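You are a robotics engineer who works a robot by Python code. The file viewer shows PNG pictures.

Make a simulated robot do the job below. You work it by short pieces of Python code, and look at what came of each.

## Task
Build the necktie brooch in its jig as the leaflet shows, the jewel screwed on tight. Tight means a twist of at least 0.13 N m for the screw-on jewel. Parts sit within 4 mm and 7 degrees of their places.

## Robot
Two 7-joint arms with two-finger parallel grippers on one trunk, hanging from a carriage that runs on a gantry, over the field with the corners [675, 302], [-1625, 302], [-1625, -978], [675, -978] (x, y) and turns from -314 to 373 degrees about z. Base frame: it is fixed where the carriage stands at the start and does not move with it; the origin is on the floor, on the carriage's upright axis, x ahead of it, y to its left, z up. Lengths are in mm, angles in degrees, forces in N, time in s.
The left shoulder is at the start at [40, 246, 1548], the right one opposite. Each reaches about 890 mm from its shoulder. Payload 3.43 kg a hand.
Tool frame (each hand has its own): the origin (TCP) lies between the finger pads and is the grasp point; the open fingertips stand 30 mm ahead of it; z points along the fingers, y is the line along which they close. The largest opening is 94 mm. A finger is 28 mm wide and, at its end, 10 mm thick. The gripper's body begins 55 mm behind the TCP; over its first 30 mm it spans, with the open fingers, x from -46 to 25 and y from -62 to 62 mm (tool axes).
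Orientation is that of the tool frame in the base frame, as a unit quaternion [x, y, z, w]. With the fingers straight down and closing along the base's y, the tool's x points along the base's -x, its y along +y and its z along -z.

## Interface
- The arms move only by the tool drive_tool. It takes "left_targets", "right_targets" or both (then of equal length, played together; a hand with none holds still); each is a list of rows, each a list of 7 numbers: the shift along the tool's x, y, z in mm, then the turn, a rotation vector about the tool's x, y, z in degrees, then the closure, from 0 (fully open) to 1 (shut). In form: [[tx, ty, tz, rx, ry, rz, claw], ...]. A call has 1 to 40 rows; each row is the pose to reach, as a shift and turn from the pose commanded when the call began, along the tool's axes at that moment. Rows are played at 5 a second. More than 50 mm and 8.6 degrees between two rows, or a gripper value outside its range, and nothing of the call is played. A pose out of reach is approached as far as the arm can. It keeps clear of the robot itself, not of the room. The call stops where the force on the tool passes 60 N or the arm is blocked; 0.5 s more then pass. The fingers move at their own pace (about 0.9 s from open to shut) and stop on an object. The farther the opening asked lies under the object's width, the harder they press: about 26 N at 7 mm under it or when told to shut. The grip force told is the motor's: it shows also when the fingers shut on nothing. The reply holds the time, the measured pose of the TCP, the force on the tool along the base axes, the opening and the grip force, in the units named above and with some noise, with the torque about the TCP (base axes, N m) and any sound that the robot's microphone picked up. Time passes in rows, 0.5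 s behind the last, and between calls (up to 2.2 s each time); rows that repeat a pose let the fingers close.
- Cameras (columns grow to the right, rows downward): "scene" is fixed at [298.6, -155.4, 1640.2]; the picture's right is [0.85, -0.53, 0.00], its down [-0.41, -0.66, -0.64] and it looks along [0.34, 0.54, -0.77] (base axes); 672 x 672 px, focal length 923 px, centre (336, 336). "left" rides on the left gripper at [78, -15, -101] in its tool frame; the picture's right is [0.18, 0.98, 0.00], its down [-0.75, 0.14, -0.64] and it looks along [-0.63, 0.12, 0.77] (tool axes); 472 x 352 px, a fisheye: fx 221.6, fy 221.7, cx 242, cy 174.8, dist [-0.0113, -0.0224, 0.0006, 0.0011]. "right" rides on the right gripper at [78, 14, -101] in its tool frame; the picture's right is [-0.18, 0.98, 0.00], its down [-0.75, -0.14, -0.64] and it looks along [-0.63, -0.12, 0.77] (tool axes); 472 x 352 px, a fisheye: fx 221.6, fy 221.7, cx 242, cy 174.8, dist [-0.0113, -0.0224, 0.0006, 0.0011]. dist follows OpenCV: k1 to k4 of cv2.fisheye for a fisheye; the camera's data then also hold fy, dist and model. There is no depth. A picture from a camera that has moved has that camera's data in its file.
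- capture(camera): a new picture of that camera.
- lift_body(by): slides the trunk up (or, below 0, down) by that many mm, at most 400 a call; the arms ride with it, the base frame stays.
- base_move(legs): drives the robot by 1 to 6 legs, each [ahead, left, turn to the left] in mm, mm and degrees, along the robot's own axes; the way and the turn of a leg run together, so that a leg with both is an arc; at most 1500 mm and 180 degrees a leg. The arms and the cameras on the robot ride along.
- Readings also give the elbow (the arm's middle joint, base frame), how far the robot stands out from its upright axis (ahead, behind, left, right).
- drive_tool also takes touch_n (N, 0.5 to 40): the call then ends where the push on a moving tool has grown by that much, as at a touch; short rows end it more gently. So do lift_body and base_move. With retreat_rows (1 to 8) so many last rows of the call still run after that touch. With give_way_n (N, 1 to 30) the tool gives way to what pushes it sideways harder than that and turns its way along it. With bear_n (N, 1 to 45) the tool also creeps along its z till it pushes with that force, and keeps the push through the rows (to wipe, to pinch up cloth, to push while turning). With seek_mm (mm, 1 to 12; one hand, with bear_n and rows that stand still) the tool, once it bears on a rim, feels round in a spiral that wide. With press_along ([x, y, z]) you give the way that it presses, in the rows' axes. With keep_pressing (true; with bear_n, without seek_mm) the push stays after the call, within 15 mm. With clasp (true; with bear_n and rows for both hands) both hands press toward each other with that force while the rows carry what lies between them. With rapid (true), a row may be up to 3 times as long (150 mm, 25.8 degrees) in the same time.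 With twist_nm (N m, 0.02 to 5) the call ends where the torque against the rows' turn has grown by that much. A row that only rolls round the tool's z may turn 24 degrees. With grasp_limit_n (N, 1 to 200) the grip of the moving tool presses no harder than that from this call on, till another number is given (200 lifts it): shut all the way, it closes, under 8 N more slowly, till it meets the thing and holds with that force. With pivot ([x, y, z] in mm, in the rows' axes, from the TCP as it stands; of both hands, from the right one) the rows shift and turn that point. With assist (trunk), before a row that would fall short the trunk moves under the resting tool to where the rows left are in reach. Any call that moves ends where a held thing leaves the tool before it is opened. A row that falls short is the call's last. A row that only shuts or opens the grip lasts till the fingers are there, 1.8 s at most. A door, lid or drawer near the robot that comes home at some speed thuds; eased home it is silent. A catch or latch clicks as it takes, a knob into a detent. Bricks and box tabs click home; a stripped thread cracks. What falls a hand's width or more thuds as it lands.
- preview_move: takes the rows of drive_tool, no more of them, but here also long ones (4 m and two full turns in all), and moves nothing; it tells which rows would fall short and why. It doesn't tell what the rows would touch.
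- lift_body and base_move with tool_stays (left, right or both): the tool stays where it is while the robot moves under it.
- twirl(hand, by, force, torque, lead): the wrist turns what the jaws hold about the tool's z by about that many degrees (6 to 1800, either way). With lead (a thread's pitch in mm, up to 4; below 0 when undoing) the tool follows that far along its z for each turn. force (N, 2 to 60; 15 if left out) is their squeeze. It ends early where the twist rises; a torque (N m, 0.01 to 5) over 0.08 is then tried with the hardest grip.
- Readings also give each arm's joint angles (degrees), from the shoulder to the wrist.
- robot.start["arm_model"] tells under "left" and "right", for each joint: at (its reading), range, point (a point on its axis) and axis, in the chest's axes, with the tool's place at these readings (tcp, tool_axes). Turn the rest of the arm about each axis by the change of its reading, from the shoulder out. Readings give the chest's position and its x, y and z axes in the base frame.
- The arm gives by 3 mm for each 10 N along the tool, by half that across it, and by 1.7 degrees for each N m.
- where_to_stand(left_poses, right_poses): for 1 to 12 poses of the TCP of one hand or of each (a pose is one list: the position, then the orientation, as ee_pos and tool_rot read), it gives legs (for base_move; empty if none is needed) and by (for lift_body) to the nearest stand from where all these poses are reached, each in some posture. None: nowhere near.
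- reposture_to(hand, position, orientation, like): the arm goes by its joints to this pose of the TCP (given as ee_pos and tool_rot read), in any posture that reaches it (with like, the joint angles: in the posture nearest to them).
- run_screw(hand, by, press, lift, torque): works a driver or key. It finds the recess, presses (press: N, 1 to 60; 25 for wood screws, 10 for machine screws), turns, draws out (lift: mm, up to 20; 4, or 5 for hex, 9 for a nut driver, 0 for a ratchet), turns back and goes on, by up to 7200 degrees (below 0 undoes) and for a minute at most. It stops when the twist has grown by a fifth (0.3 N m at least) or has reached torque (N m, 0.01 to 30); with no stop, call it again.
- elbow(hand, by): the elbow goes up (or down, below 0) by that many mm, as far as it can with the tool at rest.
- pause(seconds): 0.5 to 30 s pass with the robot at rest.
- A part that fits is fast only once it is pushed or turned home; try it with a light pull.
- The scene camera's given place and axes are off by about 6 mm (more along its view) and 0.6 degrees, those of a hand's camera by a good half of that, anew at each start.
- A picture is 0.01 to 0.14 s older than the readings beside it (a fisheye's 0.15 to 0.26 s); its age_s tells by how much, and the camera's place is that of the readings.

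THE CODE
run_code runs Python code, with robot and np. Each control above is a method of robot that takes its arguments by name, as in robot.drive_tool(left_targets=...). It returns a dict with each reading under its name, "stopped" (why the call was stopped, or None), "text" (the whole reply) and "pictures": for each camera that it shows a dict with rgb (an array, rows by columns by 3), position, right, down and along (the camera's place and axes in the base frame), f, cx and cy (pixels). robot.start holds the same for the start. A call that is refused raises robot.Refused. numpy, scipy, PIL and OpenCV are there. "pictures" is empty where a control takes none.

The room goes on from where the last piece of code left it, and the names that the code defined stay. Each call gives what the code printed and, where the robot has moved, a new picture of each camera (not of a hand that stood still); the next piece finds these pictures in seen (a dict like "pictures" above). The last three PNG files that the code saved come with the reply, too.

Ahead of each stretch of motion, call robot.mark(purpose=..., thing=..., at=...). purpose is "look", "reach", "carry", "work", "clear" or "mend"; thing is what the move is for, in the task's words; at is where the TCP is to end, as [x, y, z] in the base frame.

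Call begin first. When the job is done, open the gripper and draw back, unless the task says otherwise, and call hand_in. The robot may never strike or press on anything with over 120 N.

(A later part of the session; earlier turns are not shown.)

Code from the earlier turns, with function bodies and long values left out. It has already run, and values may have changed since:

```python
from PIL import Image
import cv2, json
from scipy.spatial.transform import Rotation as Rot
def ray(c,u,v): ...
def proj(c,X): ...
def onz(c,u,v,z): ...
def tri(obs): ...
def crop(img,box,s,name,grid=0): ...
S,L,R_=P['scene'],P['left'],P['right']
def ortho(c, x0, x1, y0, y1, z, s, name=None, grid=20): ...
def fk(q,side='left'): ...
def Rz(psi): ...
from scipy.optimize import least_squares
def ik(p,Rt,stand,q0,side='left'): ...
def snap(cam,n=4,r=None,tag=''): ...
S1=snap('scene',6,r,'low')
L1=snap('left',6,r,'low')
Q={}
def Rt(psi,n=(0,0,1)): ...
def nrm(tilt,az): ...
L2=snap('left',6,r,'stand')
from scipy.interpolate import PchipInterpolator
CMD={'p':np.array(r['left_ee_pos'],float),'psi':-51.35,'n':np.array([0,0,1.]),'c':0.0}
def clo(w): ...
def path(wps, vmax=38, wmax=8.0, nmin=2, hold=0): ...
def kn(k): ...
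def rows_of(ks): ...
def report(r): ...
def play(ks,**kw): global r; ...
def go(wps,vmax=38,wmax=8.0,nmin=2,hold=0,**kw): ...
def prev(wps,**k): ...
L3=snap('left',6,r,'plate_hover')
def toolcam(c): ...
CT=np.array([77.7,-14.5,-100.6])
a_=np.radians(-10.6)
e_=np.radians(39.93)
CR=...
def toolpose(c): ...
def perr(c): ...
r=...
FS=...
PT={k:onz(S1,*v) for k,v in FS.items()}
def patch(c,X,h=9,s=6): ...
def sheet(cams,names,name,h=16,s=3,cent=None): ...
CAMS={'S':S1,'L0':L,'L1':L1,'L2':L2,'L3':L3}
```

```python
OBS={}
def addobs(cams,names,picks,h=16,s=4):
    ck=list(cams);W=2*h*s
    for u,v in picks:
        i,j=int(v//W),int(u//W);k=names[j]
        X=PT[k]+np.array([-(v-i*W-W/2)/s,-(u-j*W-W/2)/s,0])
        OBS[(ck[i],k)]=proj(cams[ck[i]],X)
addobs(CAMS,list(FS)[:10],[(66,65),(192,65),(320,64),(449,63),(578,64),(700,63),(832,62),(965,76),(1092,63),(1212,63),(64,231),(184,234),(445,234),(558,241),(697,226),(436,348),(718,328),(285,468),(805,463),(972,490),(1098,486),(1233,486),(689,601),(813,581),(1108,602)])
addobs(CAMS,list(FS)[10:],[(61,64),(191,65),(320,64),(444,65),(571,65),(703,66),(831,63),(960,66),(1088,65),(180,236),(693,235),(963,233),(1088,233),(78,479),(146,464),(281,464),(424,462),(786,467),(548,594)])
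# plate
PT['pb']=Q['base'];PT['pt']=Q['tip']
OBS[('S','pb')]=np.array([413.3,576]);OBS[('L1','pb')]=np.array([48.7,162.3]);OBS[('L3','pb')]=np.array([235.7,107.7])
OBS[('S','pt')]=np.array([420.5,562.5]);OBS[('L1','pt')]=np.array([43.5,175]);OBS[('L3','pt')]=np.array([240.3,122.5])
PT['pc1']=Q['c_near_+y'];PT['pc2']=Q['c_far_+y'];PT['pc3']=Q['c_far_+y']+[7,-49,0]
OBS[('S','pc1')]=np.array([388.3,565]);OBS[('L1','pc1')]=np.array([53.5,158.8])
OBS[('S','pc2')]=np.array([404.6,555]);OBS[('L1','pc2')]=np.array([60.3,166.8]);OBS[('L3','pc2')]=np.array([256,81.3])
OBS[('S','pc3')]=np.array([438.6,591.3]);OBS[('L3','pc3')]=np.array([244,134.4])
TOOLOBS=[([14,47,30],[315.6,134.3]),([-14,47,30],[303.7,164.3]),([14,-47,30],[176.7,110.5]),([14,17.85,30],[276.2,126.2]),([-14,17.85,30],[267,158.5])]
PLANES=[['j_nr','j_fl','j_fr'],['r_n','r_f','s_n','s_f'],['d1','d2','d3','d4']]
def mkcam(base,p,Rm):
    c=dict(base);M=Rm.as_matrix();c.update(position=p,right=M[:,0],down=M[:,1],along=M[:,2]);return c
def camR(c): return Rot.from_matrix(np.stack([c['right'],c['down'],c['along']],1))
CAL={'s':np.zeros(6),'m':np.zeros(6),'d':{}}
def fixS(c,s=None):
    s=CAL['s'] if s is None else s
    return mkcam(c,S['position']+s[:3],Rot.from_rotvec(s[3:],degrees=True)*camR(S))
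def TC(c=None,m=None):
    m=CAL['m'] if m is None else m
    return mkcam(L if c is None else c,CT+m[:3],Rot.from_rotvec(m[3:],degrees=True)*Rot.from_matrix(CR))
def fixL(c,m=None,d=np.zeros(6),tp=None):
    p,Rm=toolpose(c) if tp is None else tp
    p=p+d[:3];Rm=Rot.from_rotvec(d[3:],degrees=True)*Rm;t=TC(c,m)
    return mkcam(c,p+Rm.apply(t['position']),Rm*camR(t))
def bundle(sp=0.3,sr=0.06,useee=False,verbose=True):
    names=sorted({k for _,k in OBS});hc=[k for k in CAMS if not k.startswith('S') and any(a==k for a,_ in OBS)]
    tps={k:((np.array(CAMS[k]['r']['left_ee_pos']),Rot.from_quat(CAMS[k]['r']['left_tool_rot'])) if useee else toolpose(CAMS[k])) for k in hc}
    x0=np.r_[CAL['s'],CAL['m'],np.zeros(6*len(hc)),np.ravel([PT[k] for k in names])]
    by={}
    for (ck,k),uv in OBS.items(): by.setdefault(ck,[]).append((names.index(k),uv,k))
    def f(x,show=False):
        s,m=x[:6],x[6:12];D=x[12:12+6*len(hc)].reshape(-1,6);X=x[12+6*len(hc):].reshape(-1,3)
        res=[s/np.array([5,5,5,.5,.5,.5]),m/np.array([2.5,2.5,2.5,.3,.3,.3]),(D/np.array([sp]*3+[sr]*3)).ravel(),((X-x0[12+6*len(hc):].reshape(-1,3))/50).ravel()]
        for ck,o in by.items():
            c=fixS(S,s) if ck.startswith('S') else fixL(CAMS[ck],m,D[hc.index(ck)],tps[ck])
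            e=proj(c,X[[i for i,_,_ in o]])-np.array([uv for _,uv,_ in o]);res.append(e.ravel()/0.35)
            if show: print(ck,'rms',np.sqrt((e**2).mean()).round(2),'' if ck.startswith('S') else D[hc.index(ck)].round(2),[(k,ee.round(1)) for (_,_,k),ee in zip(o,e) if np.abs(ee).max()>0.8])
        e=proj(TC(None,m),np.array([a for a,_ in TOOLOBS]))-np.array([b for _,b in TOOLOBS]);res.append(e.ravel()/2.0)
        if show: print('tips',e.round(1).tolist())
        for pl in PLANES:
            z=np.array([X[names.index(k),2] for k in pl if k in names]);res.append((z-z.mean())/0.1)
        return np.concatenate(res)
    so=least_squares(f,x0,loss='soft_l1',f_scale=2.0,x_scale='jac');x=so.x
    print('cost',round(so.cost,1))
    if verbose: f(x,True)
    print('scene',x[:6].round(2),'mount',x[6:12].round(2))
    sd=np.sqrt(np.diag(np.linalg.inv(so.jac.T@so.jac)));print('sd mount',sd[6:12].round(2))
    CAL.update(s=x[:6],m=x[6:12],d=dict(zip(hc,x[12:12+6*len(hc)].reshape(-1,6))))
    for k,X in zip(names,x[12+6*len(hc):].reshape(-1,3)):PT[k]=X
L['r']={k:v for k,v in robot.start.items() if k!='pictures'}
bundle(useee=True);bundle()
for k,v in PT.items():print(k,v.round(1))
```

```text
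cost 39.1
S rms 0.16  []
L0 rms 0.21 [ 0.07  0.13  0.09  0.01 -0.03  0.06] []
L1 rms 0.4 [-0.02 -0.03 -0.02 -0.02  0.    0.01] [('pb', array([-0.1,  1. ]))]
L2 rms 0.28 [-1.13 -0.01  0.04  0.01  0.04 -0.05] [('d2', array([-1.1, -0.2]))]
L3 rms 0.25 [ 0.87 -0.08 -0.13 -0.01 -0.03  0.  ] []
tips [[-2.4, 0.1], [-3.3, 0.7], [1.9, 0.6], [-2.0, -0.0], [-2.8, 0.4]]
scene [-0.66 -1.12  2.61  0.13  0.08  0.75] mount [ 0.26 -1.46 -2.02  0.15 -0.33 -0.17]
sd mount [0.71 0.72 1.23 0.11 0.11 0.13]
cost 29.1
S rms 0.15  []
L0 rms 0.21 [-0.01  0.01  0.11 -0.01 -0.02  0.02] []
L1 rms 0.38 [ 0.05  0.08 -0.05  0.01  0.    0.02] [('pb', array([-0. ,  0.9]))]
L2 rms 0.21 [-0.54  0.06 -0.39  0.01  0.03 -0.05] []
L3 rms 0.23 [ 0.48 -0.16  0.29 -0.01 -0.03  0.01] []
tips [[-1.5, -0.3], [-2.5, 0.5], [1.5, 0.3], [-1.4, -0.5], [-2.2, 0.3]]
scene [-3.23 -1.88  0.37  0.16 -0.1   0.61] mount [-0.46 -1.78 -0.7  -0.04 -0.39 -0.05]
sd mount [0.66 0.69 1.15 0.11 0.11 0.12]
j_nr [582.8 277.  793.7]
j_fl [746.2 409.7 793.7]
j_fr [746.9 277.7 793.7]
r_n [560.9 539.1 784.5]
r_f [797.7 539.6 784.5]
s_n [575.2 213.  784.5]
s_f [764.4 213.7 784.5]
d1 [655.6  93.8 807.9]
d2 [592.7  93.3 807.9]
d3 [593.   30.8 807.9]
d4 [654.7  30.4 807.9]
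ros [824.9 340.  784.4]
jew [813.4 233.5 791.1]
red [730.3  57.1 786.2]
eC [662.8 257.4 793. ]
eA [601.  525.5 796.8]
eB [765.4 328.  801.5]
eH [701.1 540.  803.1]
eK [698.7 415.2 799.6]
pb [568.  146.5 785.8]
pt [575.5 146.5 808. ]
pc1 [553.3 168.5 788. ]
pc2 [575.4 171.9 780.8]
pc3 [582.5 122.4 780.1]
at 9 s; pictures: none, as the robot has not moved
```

```python
def cur(c,key=None):
    p,Rm=toolpose(c)
    if key in CAL['d']:
        d=CAL['d'][key];p=p+d[:3];Rm=Rot.from_rotvec(d[3:],degrees=True)*Rm
    return p,Rm
OFF=cur(L3,'L3')[0]-CMD['p'];print(OFF)
e=PT['pc3']-PT['pc2'];print('plate az',np.degrees(np.arctan2(e[1],e[0])))
n=nrm(17,8);mid=PT['pb']+nrm(18.5,6)*14;tgt=mid+n*22
print(tgt)
x=prev([(tgt-OFF,-82,n,clo(20))],vmax=14)
if 'every row' in x['text']:
    go([(tgt-OFF,-82,n,clo(20))],vmax=14)
    L4=snap('left',6,r,'plate_pre');perr(L4)
    crop(L4['rgb'],(190,80,310,200),8,'a.png',10)
    c=fixL(L4);print({k:proj(c,PT[k]).round(1) for k in('pb','pt','pc1','pc2','pc3')})
```

```text
[-0.48305918 -2.39569295 -0.30567487]
plate az -81.8023928074867
[578.75878615 147.83436225 820.0671871 ]
4 every row is in reach
t 10.0 stop None | pos [577.7 149.3 820. ] err [-1.5 -0.9 -0.4] [-0.03  0.03  0.04] | F [-0.3, 0.5, -0.1] T [-0.03, 0.02, 0.0] open 20.5 grip 0.0 q [  -4.    1.   16.  102.   34. -115.  -79.]
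["left joints allow a turn about the tool's z of: [110.0, -20.0]"]
  cam-derived [577.72 149.12 819.44] err [-1.52 -1.11 -0.93] [ 0.01  0.02 -0.05]
{'pb': array([244.6, 136.6]), 'pt': array([245.6, 157. ]), 'pc1': array([234. , 102.7]), 'pc2': array([268.7, 108.3]), 'pc3': array([253.5, 165.5])}
at 10 s; pictures: scene, left, a.png
```

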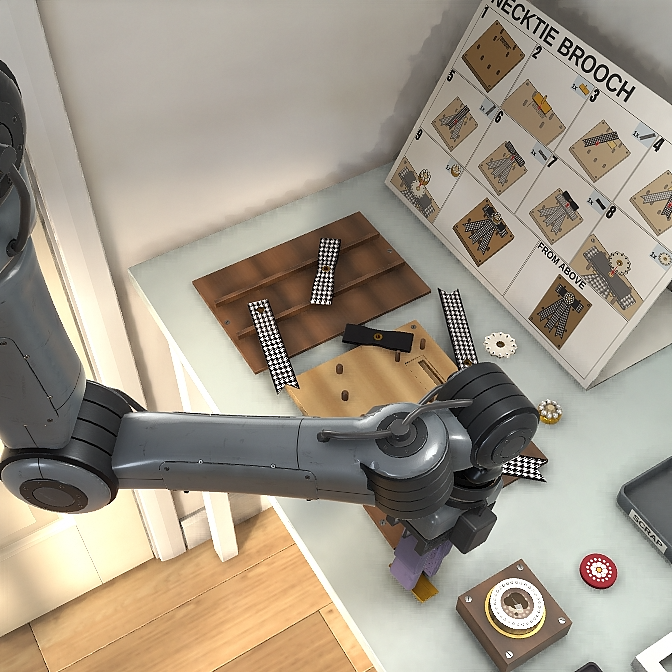

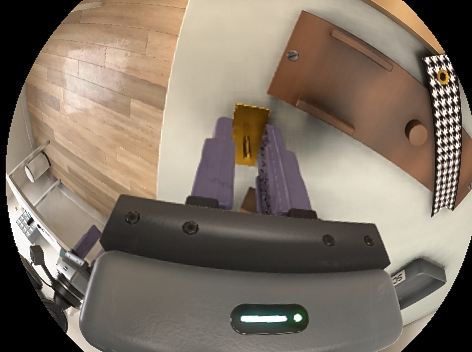

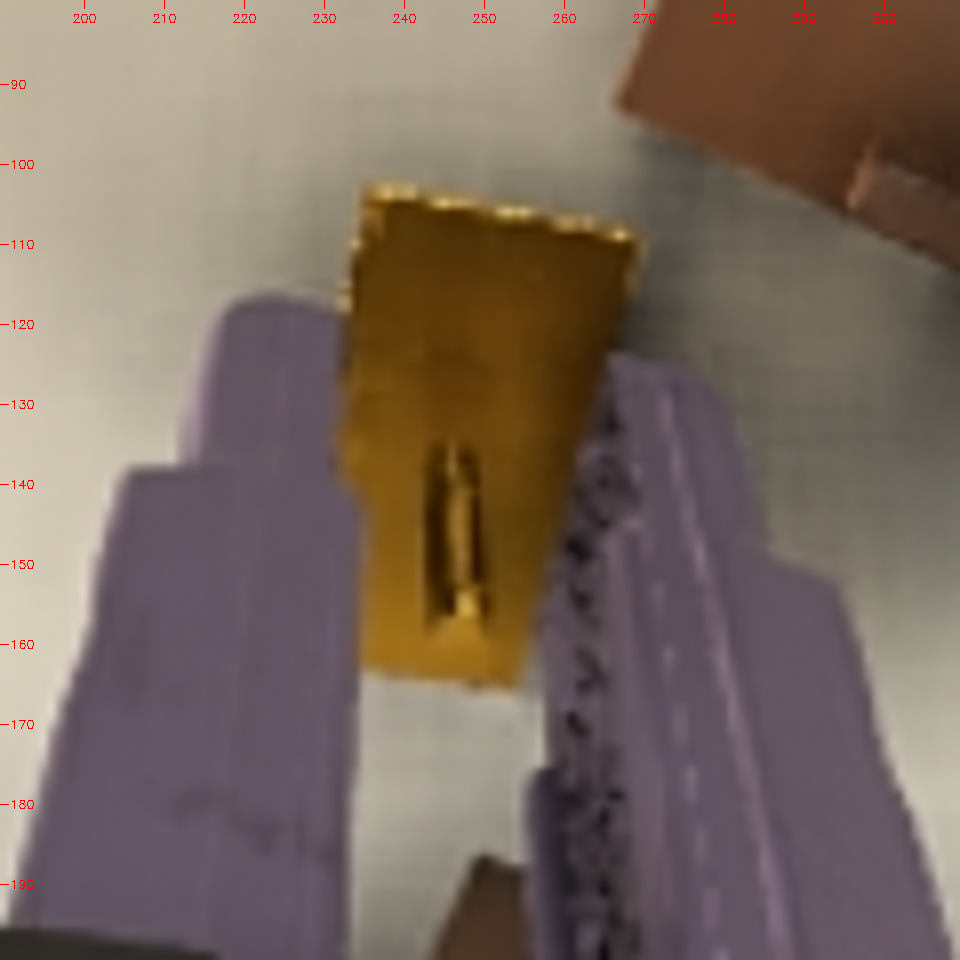

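```python
def grip(w,**kw):
    k=np.r_[CMD['p'],CMD['psi'],CMD['n'][:2],clo(w)]
    return play([k],**kw)
CAMS['L4']=L4
OBS[('L4','pb')]=np.array([245.8,137.3]);OBS[('L4','pt')]=np.array([246.8,158]);OBS[('L4','pc1')]=np.array([235,102.8]);OBS[('L4','pc2')]=np.array([270,108.3]);OBS[('L4','pc3')]=np.array([254.6,165.6])
grip(0)
L5=snap('left',6,r,'plate_grip');perr(L5)
crop(L5['rgb'],(190,80,310,200),8,'a.png',10)
```

```text
t 11.0 stop None | pos [577.5 149.4 819.8] err [-1.7 -0.8 -0.6] [0.13 0.04 0.01] | F [1.0, -0.6, -0.4] T [-0.02, 0.01, 0.0] open 2.9 grip 25.9 q [  -4.    1.   16.  102.   34. -115.  -79.]
["left joints allow a turn about the tool's z of: [110.0, -20.0]"]
  cam-derived [577.42 149.26 819.21] err [-1.82 -0.97 -1.16] [ 0.04  0.02 -0.05]
at 11 s; pictures: scene, left, a.png
```

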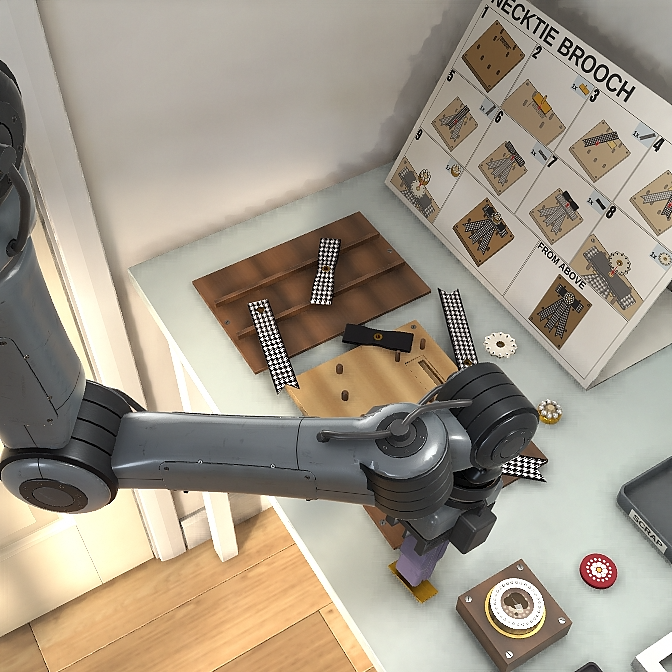

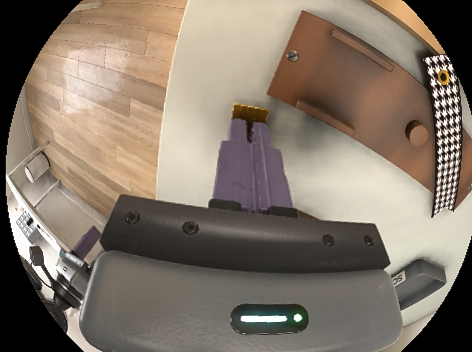

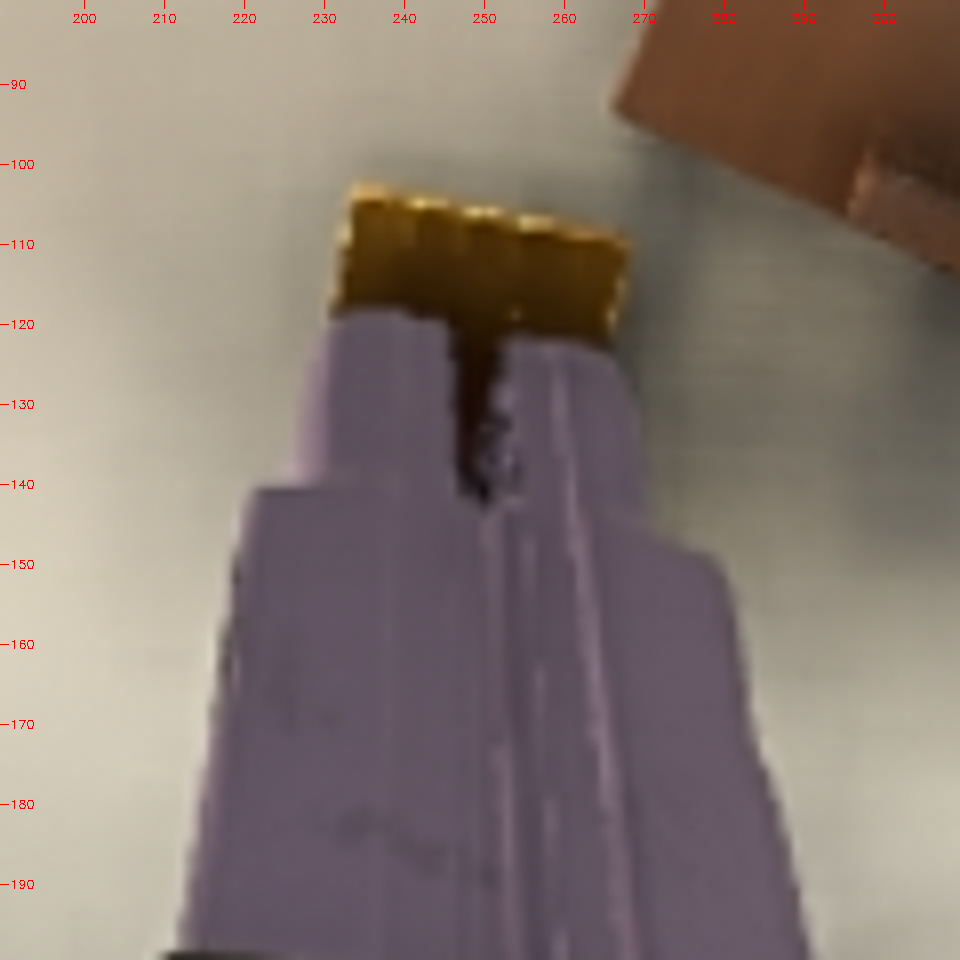

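```python
pk=onz(fixS(S1),425.7,373.2,793.7);print(pk)
wps=[(CMD['p']+[4,2,30],-76,nrm(9,8),None),([630,220,872],-10,(0,0,1),None),([pk[0]+1,pk[1]+1,866],90,None,None)]
x=prev(wps)
if 'every row' in x['text']:
    robot.mark(purpose='carry',thing='pin plate into the pocket of the jig',at=[float(pk[0]),float(pk[1]),830])
    go(wps)
    L6=snap('left',6,r,'pocket_hover');perr(L6);S6=snap('scene',6,r)
    crop(L6['rgb'],(170,40,320,170),7,'a.png',10)
    ortho(fixL(L6),570,860,220,480,793.7,4,'b.png')
```

```text
[719.12312306 343.65817755 793.7       ]
25 left hand would fall short: row 6, 7, 8, 9, 10, 11, 12, 13, 14, 15, 16, 17, 18, 19, 20, 21, 22, 23, 24, 25 (row 6: the arm would meet the robot's body; short by 12.0 mm and 9.0 degrees; another posture of the arm reaches the last pose; with assist the robot looks for a place from which the rows are in reach)
at 11 s; pictures: scene
```

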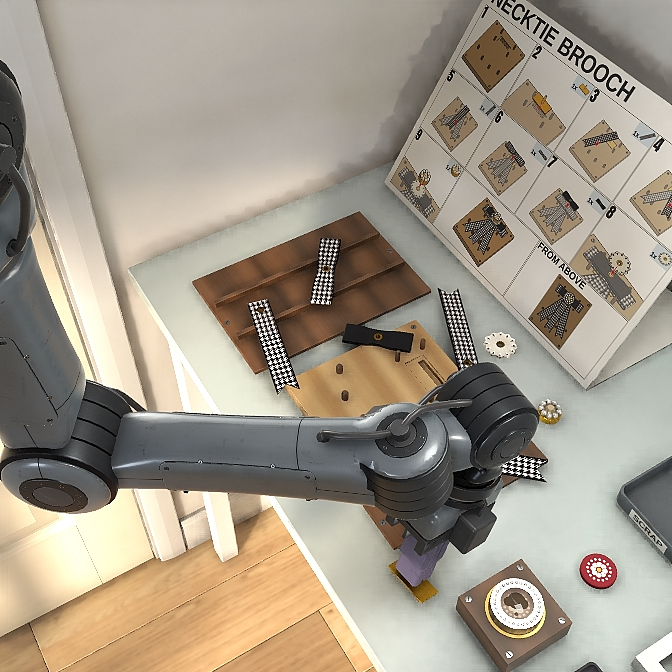

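```python
dz=np.array([0,0,-55.])
x=prev([(np.array([630,220,876])+dz,-20,(0,0,1),None),(np.array([pk[0]+1,pk[1]+1,866])+dz,90,None,None)])
x=prev([(np.array([825,340,810])+dz,-50,(0,0,1),None)])
x=prev([(np.array([720,343,880])+dz,-50,(0,0,1),None),(np.array([660,366,850])+dz,158,(0,0,1),None)])
x=prev([(np.array([600,460,880])+dz,-104,(0,0,1),None),(np.array([660,343,850])+dz,-180,(0,0,1),None)])
```

```text
24 every row is in reach
11 every row is in reach
35 left hand would fall short: row 27 (row 27: the arm would meet the robot's body; short by 3.0 mm and 291.0 degrees; another posture of the arm reaches the last pose; with assist the robot looks for a place from which the rows are in reach)
20 every row is in reach
at 11 s; pictures: scene
```

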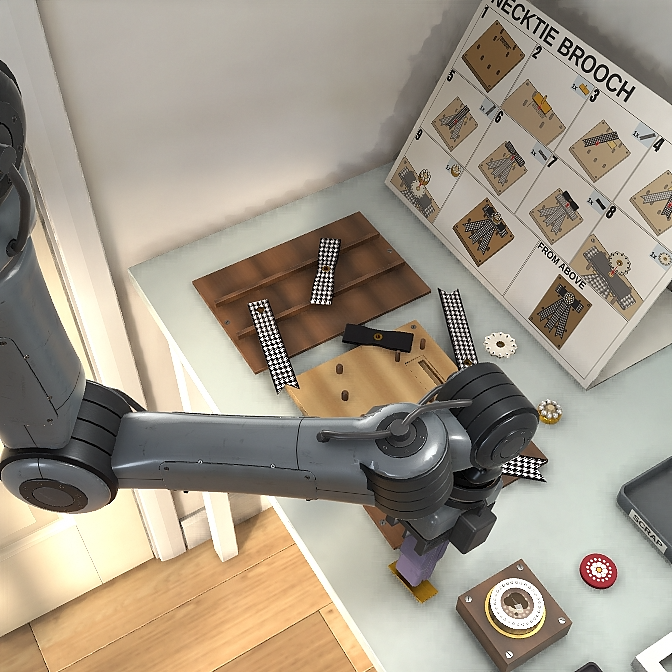

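```python
def rows_of(ks):
    Rc=Rt(CMD['psi'],CMD['n']);out=[];last=np.zeros(3)
    for k in ks:
        v=(Rc.inv()*Rt(k[3],kn(k))).as_rotvec(degrees=True);a=np.linalg.norm(v)
        if a>1e-6:
            v2=v/a*(a-360)
            if np.linalg.norm(v2-last)<np.linalg.norm(v-last): v=v2
        last=v
        out.append([*map(float,Rc.inv().apply(k[:3]-CMD['p'])),*map(float,v),float(np.clip(k[6],0,1))])
    return out
robot.mark(purpose='carry',thing='pin plate into the pocket of the jig',at=[float(pk[0]),float(pk[1]),830])
r=robot.lift_body(by=55);CMD['p']=CMD['p']+[0,0,55];report(r)
wps=[([630,220,878],-20,(0,0,1),None),([pk[0]+1,pk[1]+1,866],90,None,None)]
x=prev(wps)
if 'every row' in x['text']:
    go(wps)
    L6=snap('left',6,r,'pocket_hover');perr(L6);S6=snap('scene',6,r)
    crop(L6['rgb'],(170,40,320,170),7,'a.png',10)
    ortho(fixL(L6),570,860,220,480,793.7,4,'b.png')
```

```text
t 12.3 stop None | pos [578.3 150.4 875. ] err [-0.9  0.2 -0.4] [0.13 0.04 0.01] | F [0.1, 0.4, -0.9] T [0.0, -0.01, 0.02] open 2.9 grip 25.7 q [  -4.    1.   16.  102.   33. -115.  -79.]
24 every row is in reach
t 14.6 stop stopped in row 7 (left hand): the held thing left the tool; the commanded pose is now the measured one | pos [609.8 193.7 877.7] err [-110.3 -151.    11.7] [  -3.39    0.72 -133.66] | F [-0.8, 0.7, -0.5] T [-0.02, 0.0, -0.03] open 0.0 grip 20.0 q [  -9.   -3.   26.  110.   11. -103.  -29.]
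["left joints allow a turn about the tool's z of: [130.0, 0.0]", 'stopped in row 7 (left hand): the held thing left the tool; the commanded pose is now the measured one']
STOPPED: CMD must be resynced
  cam-derived [610.19 193.76 878.07] err [-109.93 -150.9    12.07] [  -3.32    0.91 -133.46]
at 15 s; pictures: scene, right, left, a.png, b.png
```

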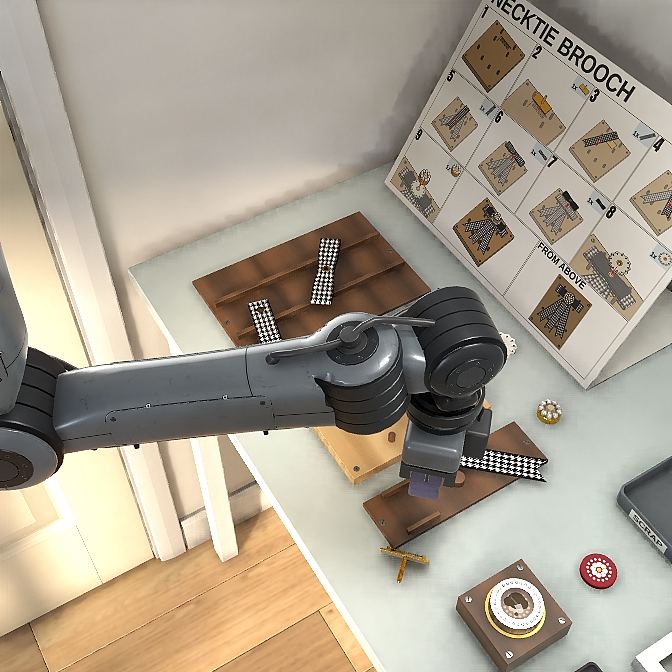

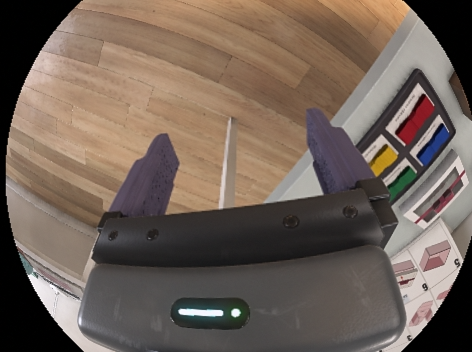

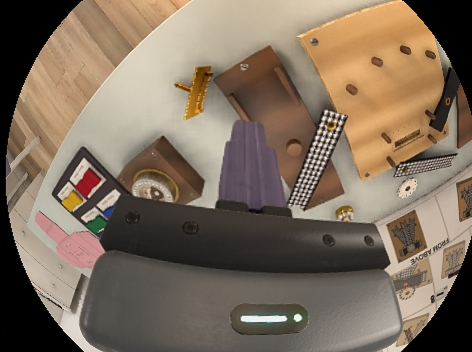

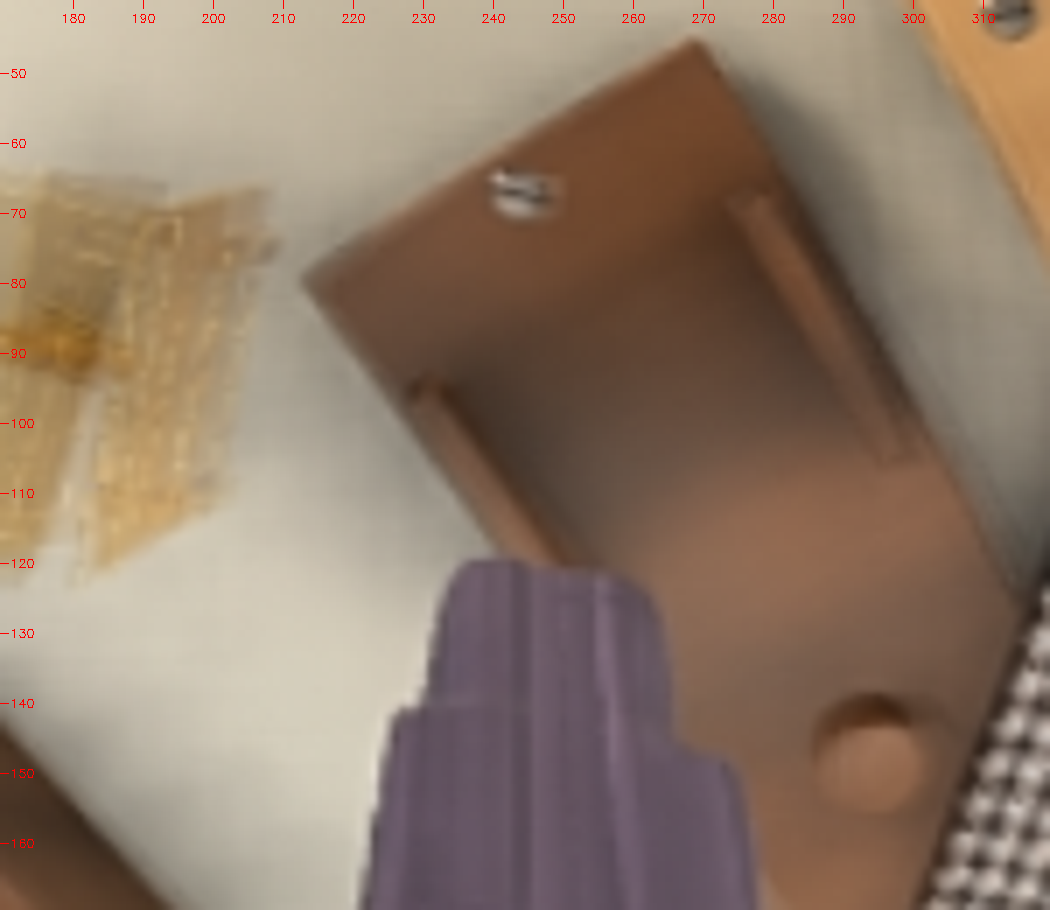

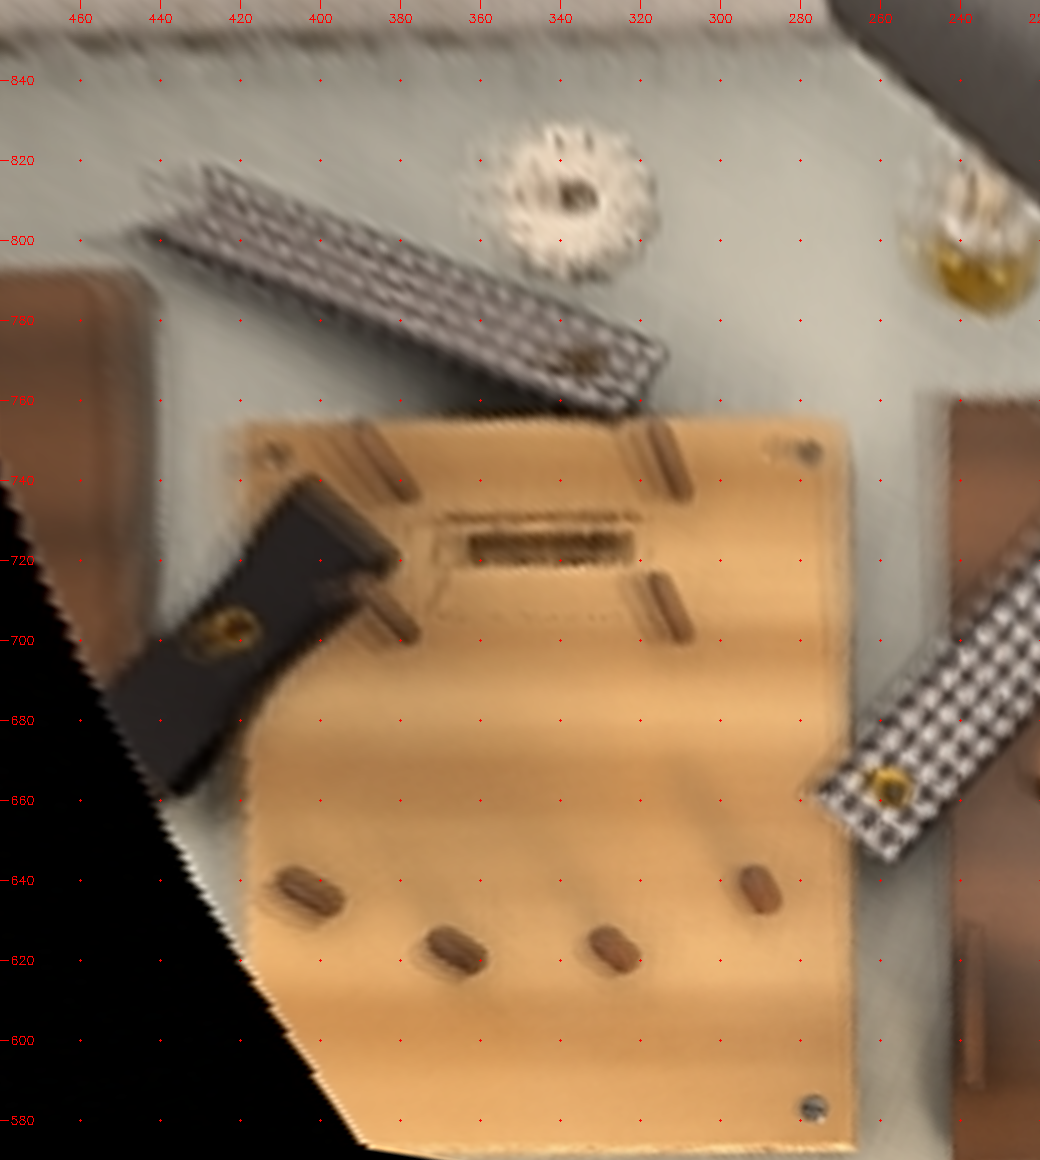

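```python
def resync(r,psi_near=None):
    Rm=Rot.from_quat(r['left_tool_rot']);n=-Rm.apply([0,0,1])
    psi=(Rt(0,n).inv()*Rm).as_rotvec(degrees=True)[2]*-1
    ref=CMD['psi'] if psi_near is None else psi_near
    psi+=360*round((ref-psi)/360)
    CMD.update(p=np.array(r['left_ee_pos'],float),psi=psi,n=n);print('resync',CMD)
resync(r,-44)
r=robot.pause(seconds=0.5);report(r)
L7=snap('left',6,r,'dropped');perr(L7);S7=snap('scene',6,r)
crop(L7['rgb'],(155,55,225,130),12,'a.png',10)
crop(S7['rgb'],(365,530,445,600),12,'b.png',10)
```

```text
resync {'p': array([609.8, 193.7, 877.7]), 'psi': np.float64(-43.68795384487505), 'n': array([0.04678559, 0.00924673, 0.99886216]), 'c': np.float64(1.0)}
t 15.4 stop None | pos [609.8 193.5 877.7] err [ 0.  -0.2  0. ] [ 0.15  0.06 -0.11] | F [-0.5, -0.1, 0.6] T [0.0, -0.02, 0.02] open 0.0 grip 20.1 q [  -9.   -3.   26.  110.   11. -103.  -29.]
  cam-derived [609.8  194.   878.77] err [0.   0.3  1.07] [ 0.02  0.03 -0.09]
at 15 s; pictures: scene, a.png, b.png
```

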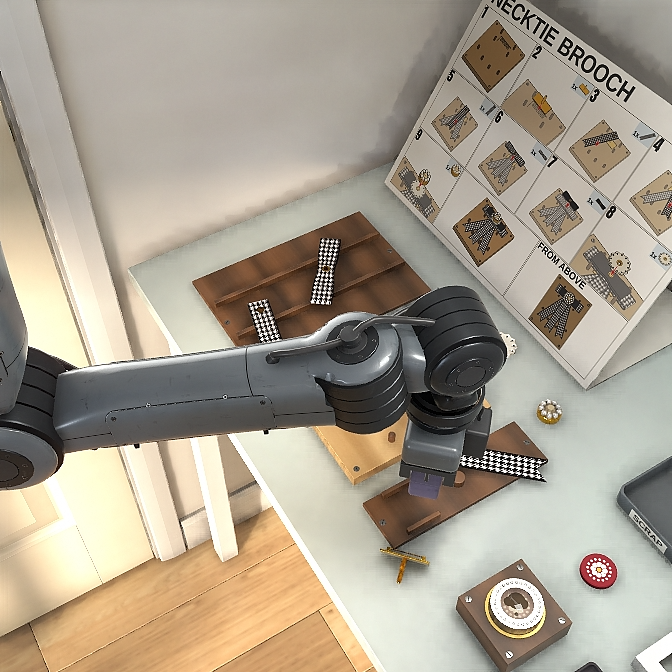

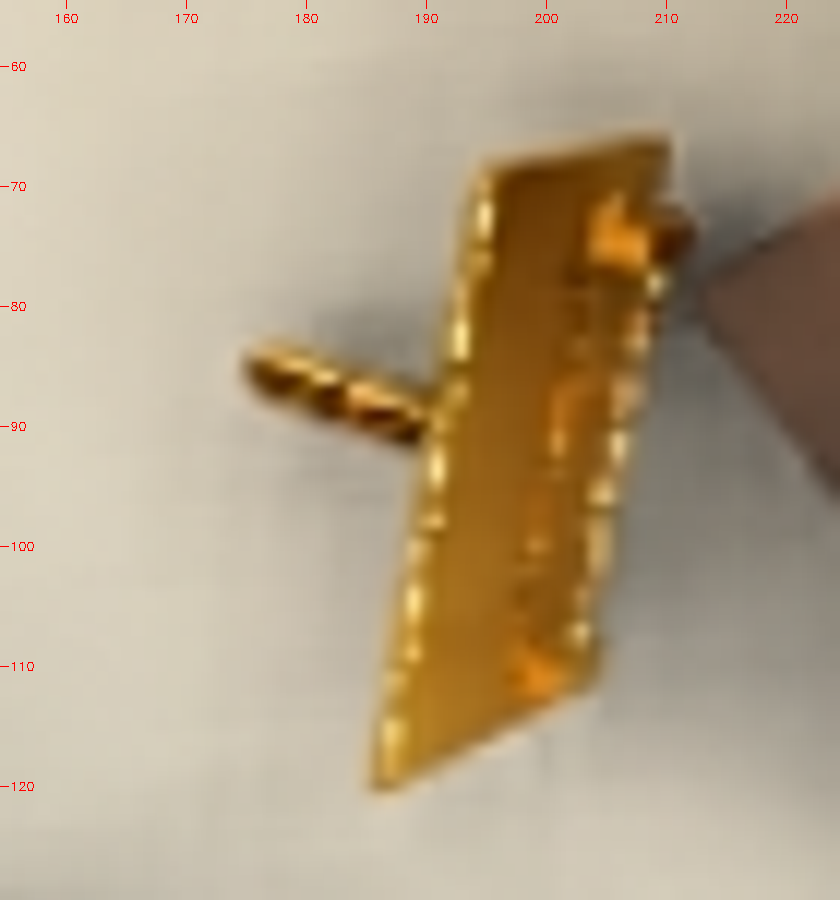

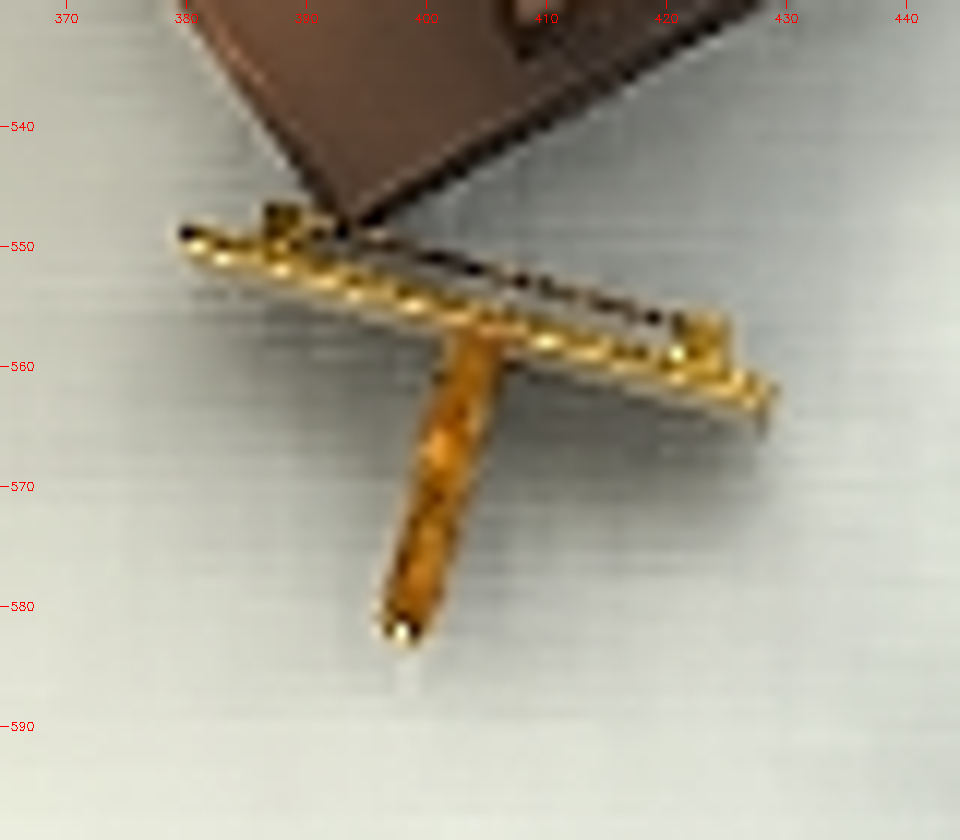

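```python
CAMS['L7']=L7
VC={'L4':fixL(L4),'L7':fixL(L7)}
NM=['j_nr','j_fl','j_fr','s_n','d1','d2','ros','eC','eK','eB']
sheet(VC,NM,'a.png',8,8)
ortho(fixL(L7),570,860,220,480,793.7,4,'b.png')
Sf=fixS(S7);c=fixL(L7)
for k,v in {'top1':[(Sf,379.7,549.3),(c,194.6,68.3)],'top2':[(Sf,429,562.5),(c,186,120.3)],'tip':[(Sf,397.8,582.6),(c,175.3,84.6)]}.items():
    X,e=tri(v);Q[k]=X;print(k,X.round(1),e)
print(onz(c,210.2,65.8,780.5),onz(c,204.4,111.3,780.5))
```

```text
top1 [550.6 181.2 802.7] [0.08, 0.08]
top2 [584.2 144.5 802.3] [0.12, 0.12]
tip [552.4 150.  782.5] [0.08, 0.08]
[557.73718272 187.51500947 780.5       ] [591.62399006 155.44769819 780.5       ]
at 15 s; pictures: a.png, b.png
```

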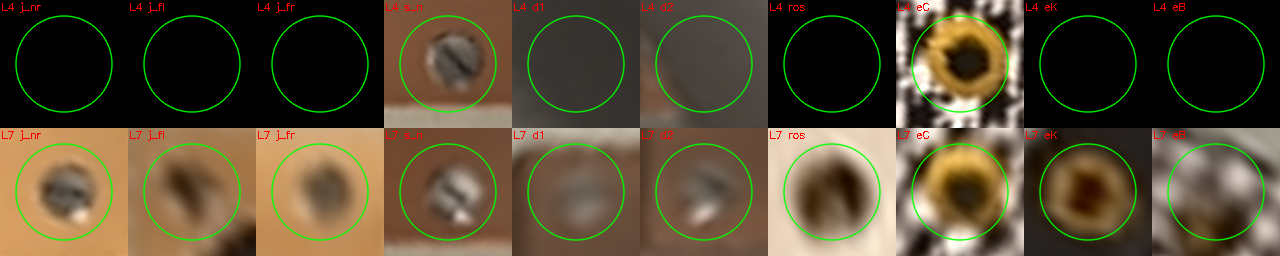

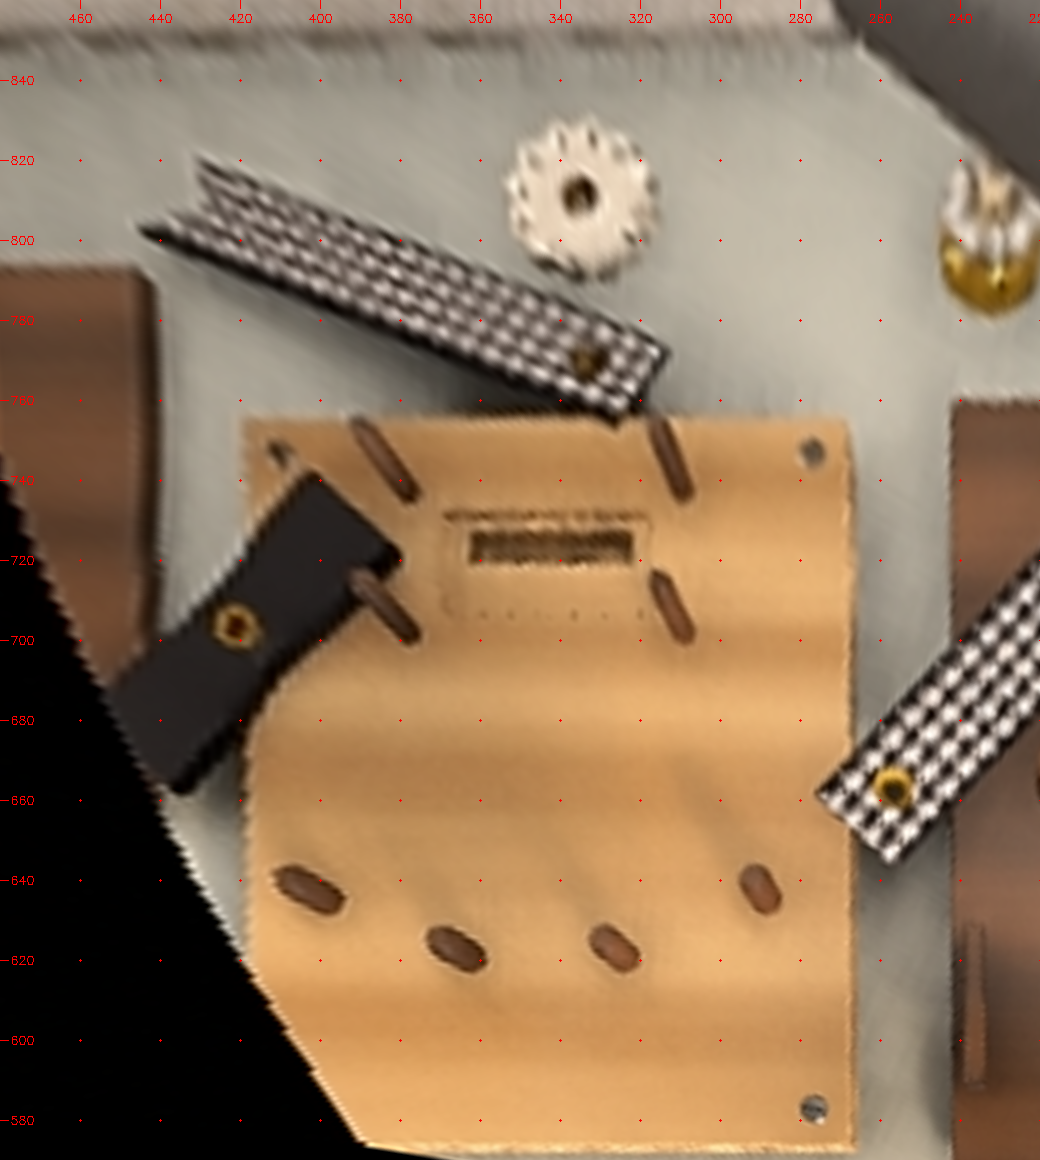

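```python
addobs(VC,NM,[(455,60),(967,62),(68,193),(190,190),(328,191),(456,195),(583,192),(706,194),(832,192),(964,189),(1087,193)],8,8)
bundle(sp=0.5)
for k in ('j_nr','j_fl','j_fr','s_n','ros','jew'):print(k,PT[k].round(1))
def camL(key): return fixL(CAMS[key],None,CAL['d'].get(key,np.zeros(6)))
Sf=fixS(S7);c=camL('L7')
for k,v in {'top1':[(Sf,379.7,549.3),(c,194.6,68.3)],'top2':[(Sf,429,562.5),(c,186,120.3)],'tip':[(Sf,397.8,582.6),(c,175.3,84.6)]}.items():
    X,e=tri(v);Q[k]=X;print(k,X.round(1),e)
stand=[*r['chest position'],-51.4];print(stand)
daz=222.5;dv=np.array([np.cos(np.radians(daz)),np.sin(np.radians(daz)),0])
bot=(Q['top1']+Q['top2'])/2-dv*9.8-[0,0,22]
for al in (30,40,48,55):
    n=nrm(al,daz);tc=bot+dv*3.6+[0,0,12.4]+n*30
    for psi in (daz-180,daz-360):
        best=[]
        for q0 in (r['left_joint angles'],[20,40,-30,80,40,-40,60],[20,0,0,80,-40,-40,-100],[0,20,0,80,60,-60,100]):
            q,e,pts=ik(tc,Rt(psi,n),stand,q0);best.append((round(e,1),q.round(0).tolist(),pts[3].round(0).tolist()))
        print(al,psi,sorted(best)[0])
for be in (47,55):
    n=nrm(be,180);tc=np.array([670,343,806])+n*30
    for psi in (180,-180,0):
        q,e,pts=ik(tc,Rt(psi,n),stand,[0,10,50,90,0,-40,np.clip(psi,-160,160)]);print('rel',be,psi,round(e,1),q.round(0),pts[3].round(0))
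```

```text
cost 32.5
S rms 0.16  []
L0 rms 0.21 [-0.03 -0.02  0.3  -0.02 -0.02  0.02] []
L1 rms 0.42 [ 0.05  0.08 -0.1   0.01  0.    0.  ] [('pb', array([-0.,  1.]))]
L2 rms 0.2 [-0.78 -0.18 -0.76  0.    0.02 -0.03] []
L3 rms 0.21 [ 0.93 -0.42  0.22 -0.01 -0.02  0.01] []
L4 rms 0.17 [-0.24  0.26  0.53  0.   -0.   -0.  ] []
L7 rms 0.13 [ 0.17  0.3  -0.26  0.    0.   -0.  ] []
tips [[-0.4, -0.2], [-1.5, 0.8], [1.8, 0.3], [-0.4, -0.4], [-1.4, 0.5]]
scene [-1.73 -2.78 -1.22  0.21  0.    0.57] mount [-1.03 -1.98  0.04  0.01 -0.34  0.03]
sd mount [0.63 0.65 1.05 0.1  0.11 0.12]
j_nr [582.7 276.  793.4]
j_fl [745.8 408.4 793.4]
j_fr [746.2 276.2 793.4]
s_n [575.  211.9 784.1]
ros [824.5 338.9 783.4]
jew [812.8 232.5 790.2]
top1 [550.7 180.8 801.3] [0.05, 0.05]
top2 [584.3 144.1 800.9] [0.11, 0.11]
tip [552.5 149.5 781.2] [0.1, 0.1]
[92.4, 200.1, 1373.4, -51.4]
30 42.5 (np.float64(0.0), [-2.0, -20.0, 9.0, 93.0, 83.0, -40.0, 1.0], [234.0, 239.0, 1053.0])
30 -137.5 (np.float64(0.0), [-7.0, 33.0, -30.0, 102.0, 4.0, -97.0, -56.0], [438.0, 437.0, 1080.0])
40 42.5 (np.float64(0.0), [-2.0, -21.0, 6.0, 87.0, 83.0, -29.0, 8.0], [228.0, 234.0, 1055.0])
40 -137.5 (np.float64(0.0), [2.0, 36.0, -45.0, 97.0, 1.0, -103.0, -44.0], [473.0, 410.0, 1088.0])
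48 42.5 (np.float64(0.0), [-1.0, -22.0, 6.0, 81.0, 83.0, -19.0, 13.0], [227.0, 225.0, 1058.0])
48 -137.5 (np.float64(0.0), [9.0, 36.0, -55.0, 93.0, -1.0, -108.0, -38.0], [487.0, 384.0, 1089.0])
55 42.5 (np.float64(0.0), [1.0, -23.0, 7.0, 73.0, 84.0, -11.0, 18.0], [231.0, 214.0, 1061.0])
55 -137.5 (np.float64(0.0), [14.0, 34.0, -62.0, 87.0, -2.0, -112.0, -33.0], [492.0, 360.0, 1088.0])
rel 47 180 22.7 [-18. -23.  49. 107.   5. -33. 172.] [ 174.  315. 1061.]
rel 47 -180 0.0 [ -7.  72. -74. 105.  49. -58. -83.] [ 551.  523. 1242.]
rel 47 0 0.0 [-43.  13.  13. 107.  23. -34.  36.] [ 247.  530. 1111.]
rel 55 180 30.0 [-20. -23.  47. 104.   5. -20. 172.] [ 167.  323. 1065.]
rel 55 -180 0.0 [ -27.   57.  -48.   99.   65.  -48. -110.] [ 477.  549. 1183.]
rel 55 0 0.0 [-43.  19.   2. 103.  38. -26.  39.] [ 273.  544. 1118.]
at 15 s; pictures: none, as the robot has not moved
```

```python
def path(wps,vmax=38,wmax=8.2,nmin=2,hold=0):
    K=[np.r_[CMD['p'],CMD['psi'],CMD['n'][:2],CMD['c']]]
    for p,psi,n,c in wps:
        k=K[-1].copy()
        if p is not None:k[:3]=p
        if psi is not None:k[3]=psi
        if n is not None:k[4:6]=(np.array(n)/np.linalg.norm(n))[:2]
        if c is not None:k[6]=c
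        K.append(k)
    K=np.array(K)
    def cost(KK):
        Rs=Rot.concatenate([Rt(k[3],kn(k)) for k in KK]);an=np.degrees((Rs[:-1].inv()*Rs[1:]).magnitude())
        D=np.diff(KK,axis=0);an=np.where(np.abs(D[:,3])>170,np.abs(D[:,3]),an)
        return np.maximum(np.maximum(np.linalg.norm(D[:,:3],axis=1)/vmax,an/wmax),1e-6)
    s=np.r_[0,np.cumsum(np.sqrt(cost(K)))]
    f=PchipInterpolator(s,K); ss=np.linspace(0,s[-1],400); KK=f(ss)
    a=np.r_[0,np.cumsum(cost(KK))]
    N=nmin
    while True:
        w=np.minimum(1,np.minimum(np.arange(N)+0.7,np.arange(N)[::-1]+0.5)/2.0)
        if a[-1]*w.max()/w.sum()<=1: break
        N+=1
    t=np.cumsum(w)/w.sum()*a[-1]
    ks=f(np.interp(t,a,ss)); ks[-1]=K[-1]
    return list(ks)+[K[-1]]*hold
al=45;nP=nrm(al,daz);tipc=bot+dv*3.8+[0,0,12.2];print(bot,tipc)
pre=[(tipc+nP*68,daz-360,nP,clo(68))]
x=prev(pre+[(tipc+nP*30,None,None,None)])
nR=nrm(50,180);tipr=np.array([670,343,807.])
ks=path(pre+[(tipc+nP*30,None,None,None),(tipc+nP*30+[0,0,40],None,None,None),([600,260,880],-70,nrm(40,200),None),(tipr+nR*30+[0,0,25],0,nR,None),(tipr+nR*30,0,nR,None)],vmax=50,wmax=9)
print(len(ks),robot.preview_move(left_targets=rows_of(ks))['text'] if len(ks)<=40 else robot.preview_move(left_targets=rows_of(ks[1::2]+[ks[-1]]))['text'])
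```

```text
[574.75967856 169.05367584 779.11745083] [571.95802468 166.48643305 791.31745083]
16 every row is in reach
33 left hand would fall short: row 17, 18, 19, 20, 21, 22, 23, 24, 25, 26, 27, 28, 29, 30, 31, 32, 33 (row 17: the arm would meet the robot's body; short by 15.0 mm and 9.0 degrees; another posture of the arm reaches the last pose; with assist the robot looks for a place from which the rows are in reach)
at 15 s; pictures: scene
```

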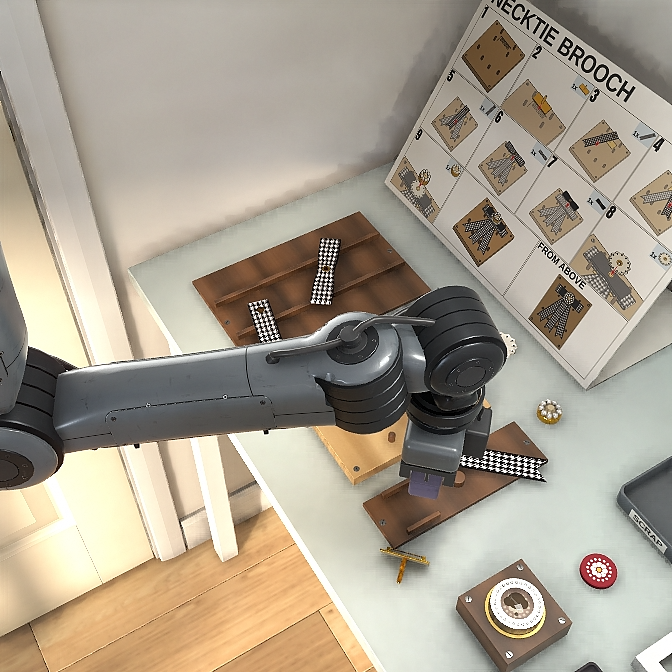

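```python
def prevlong(wps):
    ks=path(wps,vmax=50,wmax=9)
    while len(ks)>40: ks=ks[1::2]+[ks[-1]]
    t=robot.preview_move(left_targets=rows_of(ks))['text'];print(len(ks),t);return t
for w1 in (([605,230,862],-135,nrm(40,180),None),([620,260,862],-115,nrm(42,180),None),([620,260,862],-100,nrm(42,185),None)):
    prevlong(pre+[(tipc+nP*30,None,None,None),(tipc+nP*30+[0,0,30],None,None,None),w1,(tipr+nR*30+[0,0,25],0,nR,None),(tipr+nR*30,0,nR,None)])
```

```text
34 every row is in reach
34 every row is in reach
33 every row is in reach
at 15 s; pictures: scene
```

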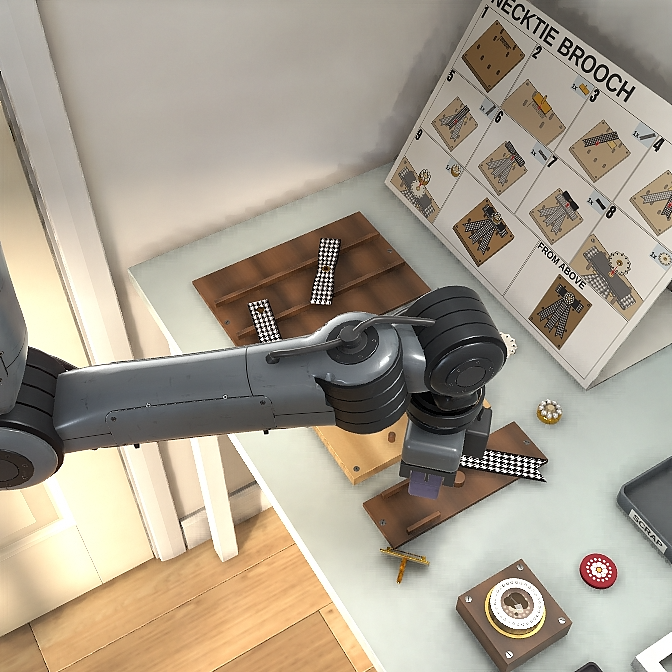

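```python
robot.mark(purpose='mend',thing='fallen pin plate, gripped by its two ends',at=[float(v) for v in tipc+nP*30])
go([(tipc+nP*55+[0,0,4],daz-360,nP,clo(66))])
L8=snap('left',6,r,'flip_pre');perr(L8)
crop(L8['rgb'],(180,80,320,190),8,'a.png',10)
c=fixL(L8);print({k:proj(c,Q[k]).round(1) for k in('top1','top2','tip')})
```

```text
t 19.4 stop None | pos [543.4 138.9 833.9] err [ 0.1 -1.3 -0.3] [0.24 0.16 0.02] | F [0.6, 0.1, -0.4] T [-0.01, -0.04, 0.01] open 66.1 grip 0.1 q [   6.   35.  -49.   98.   -4. -111.  -38.]
["left joints allow a turn about the tool's z of: [160.0, 0.0]"]
  cam-derived [542.72 138.37 833.65] err [-0.57 -1.85 -0.55] [0.27 0.19 0.04]
{'top1': array([211.5, 120.1]), 'top2': array([276.4, 131. ]), 'tip': array([237.2, 155.2])}
at 19 s; pictures: scene, left, a.png
```

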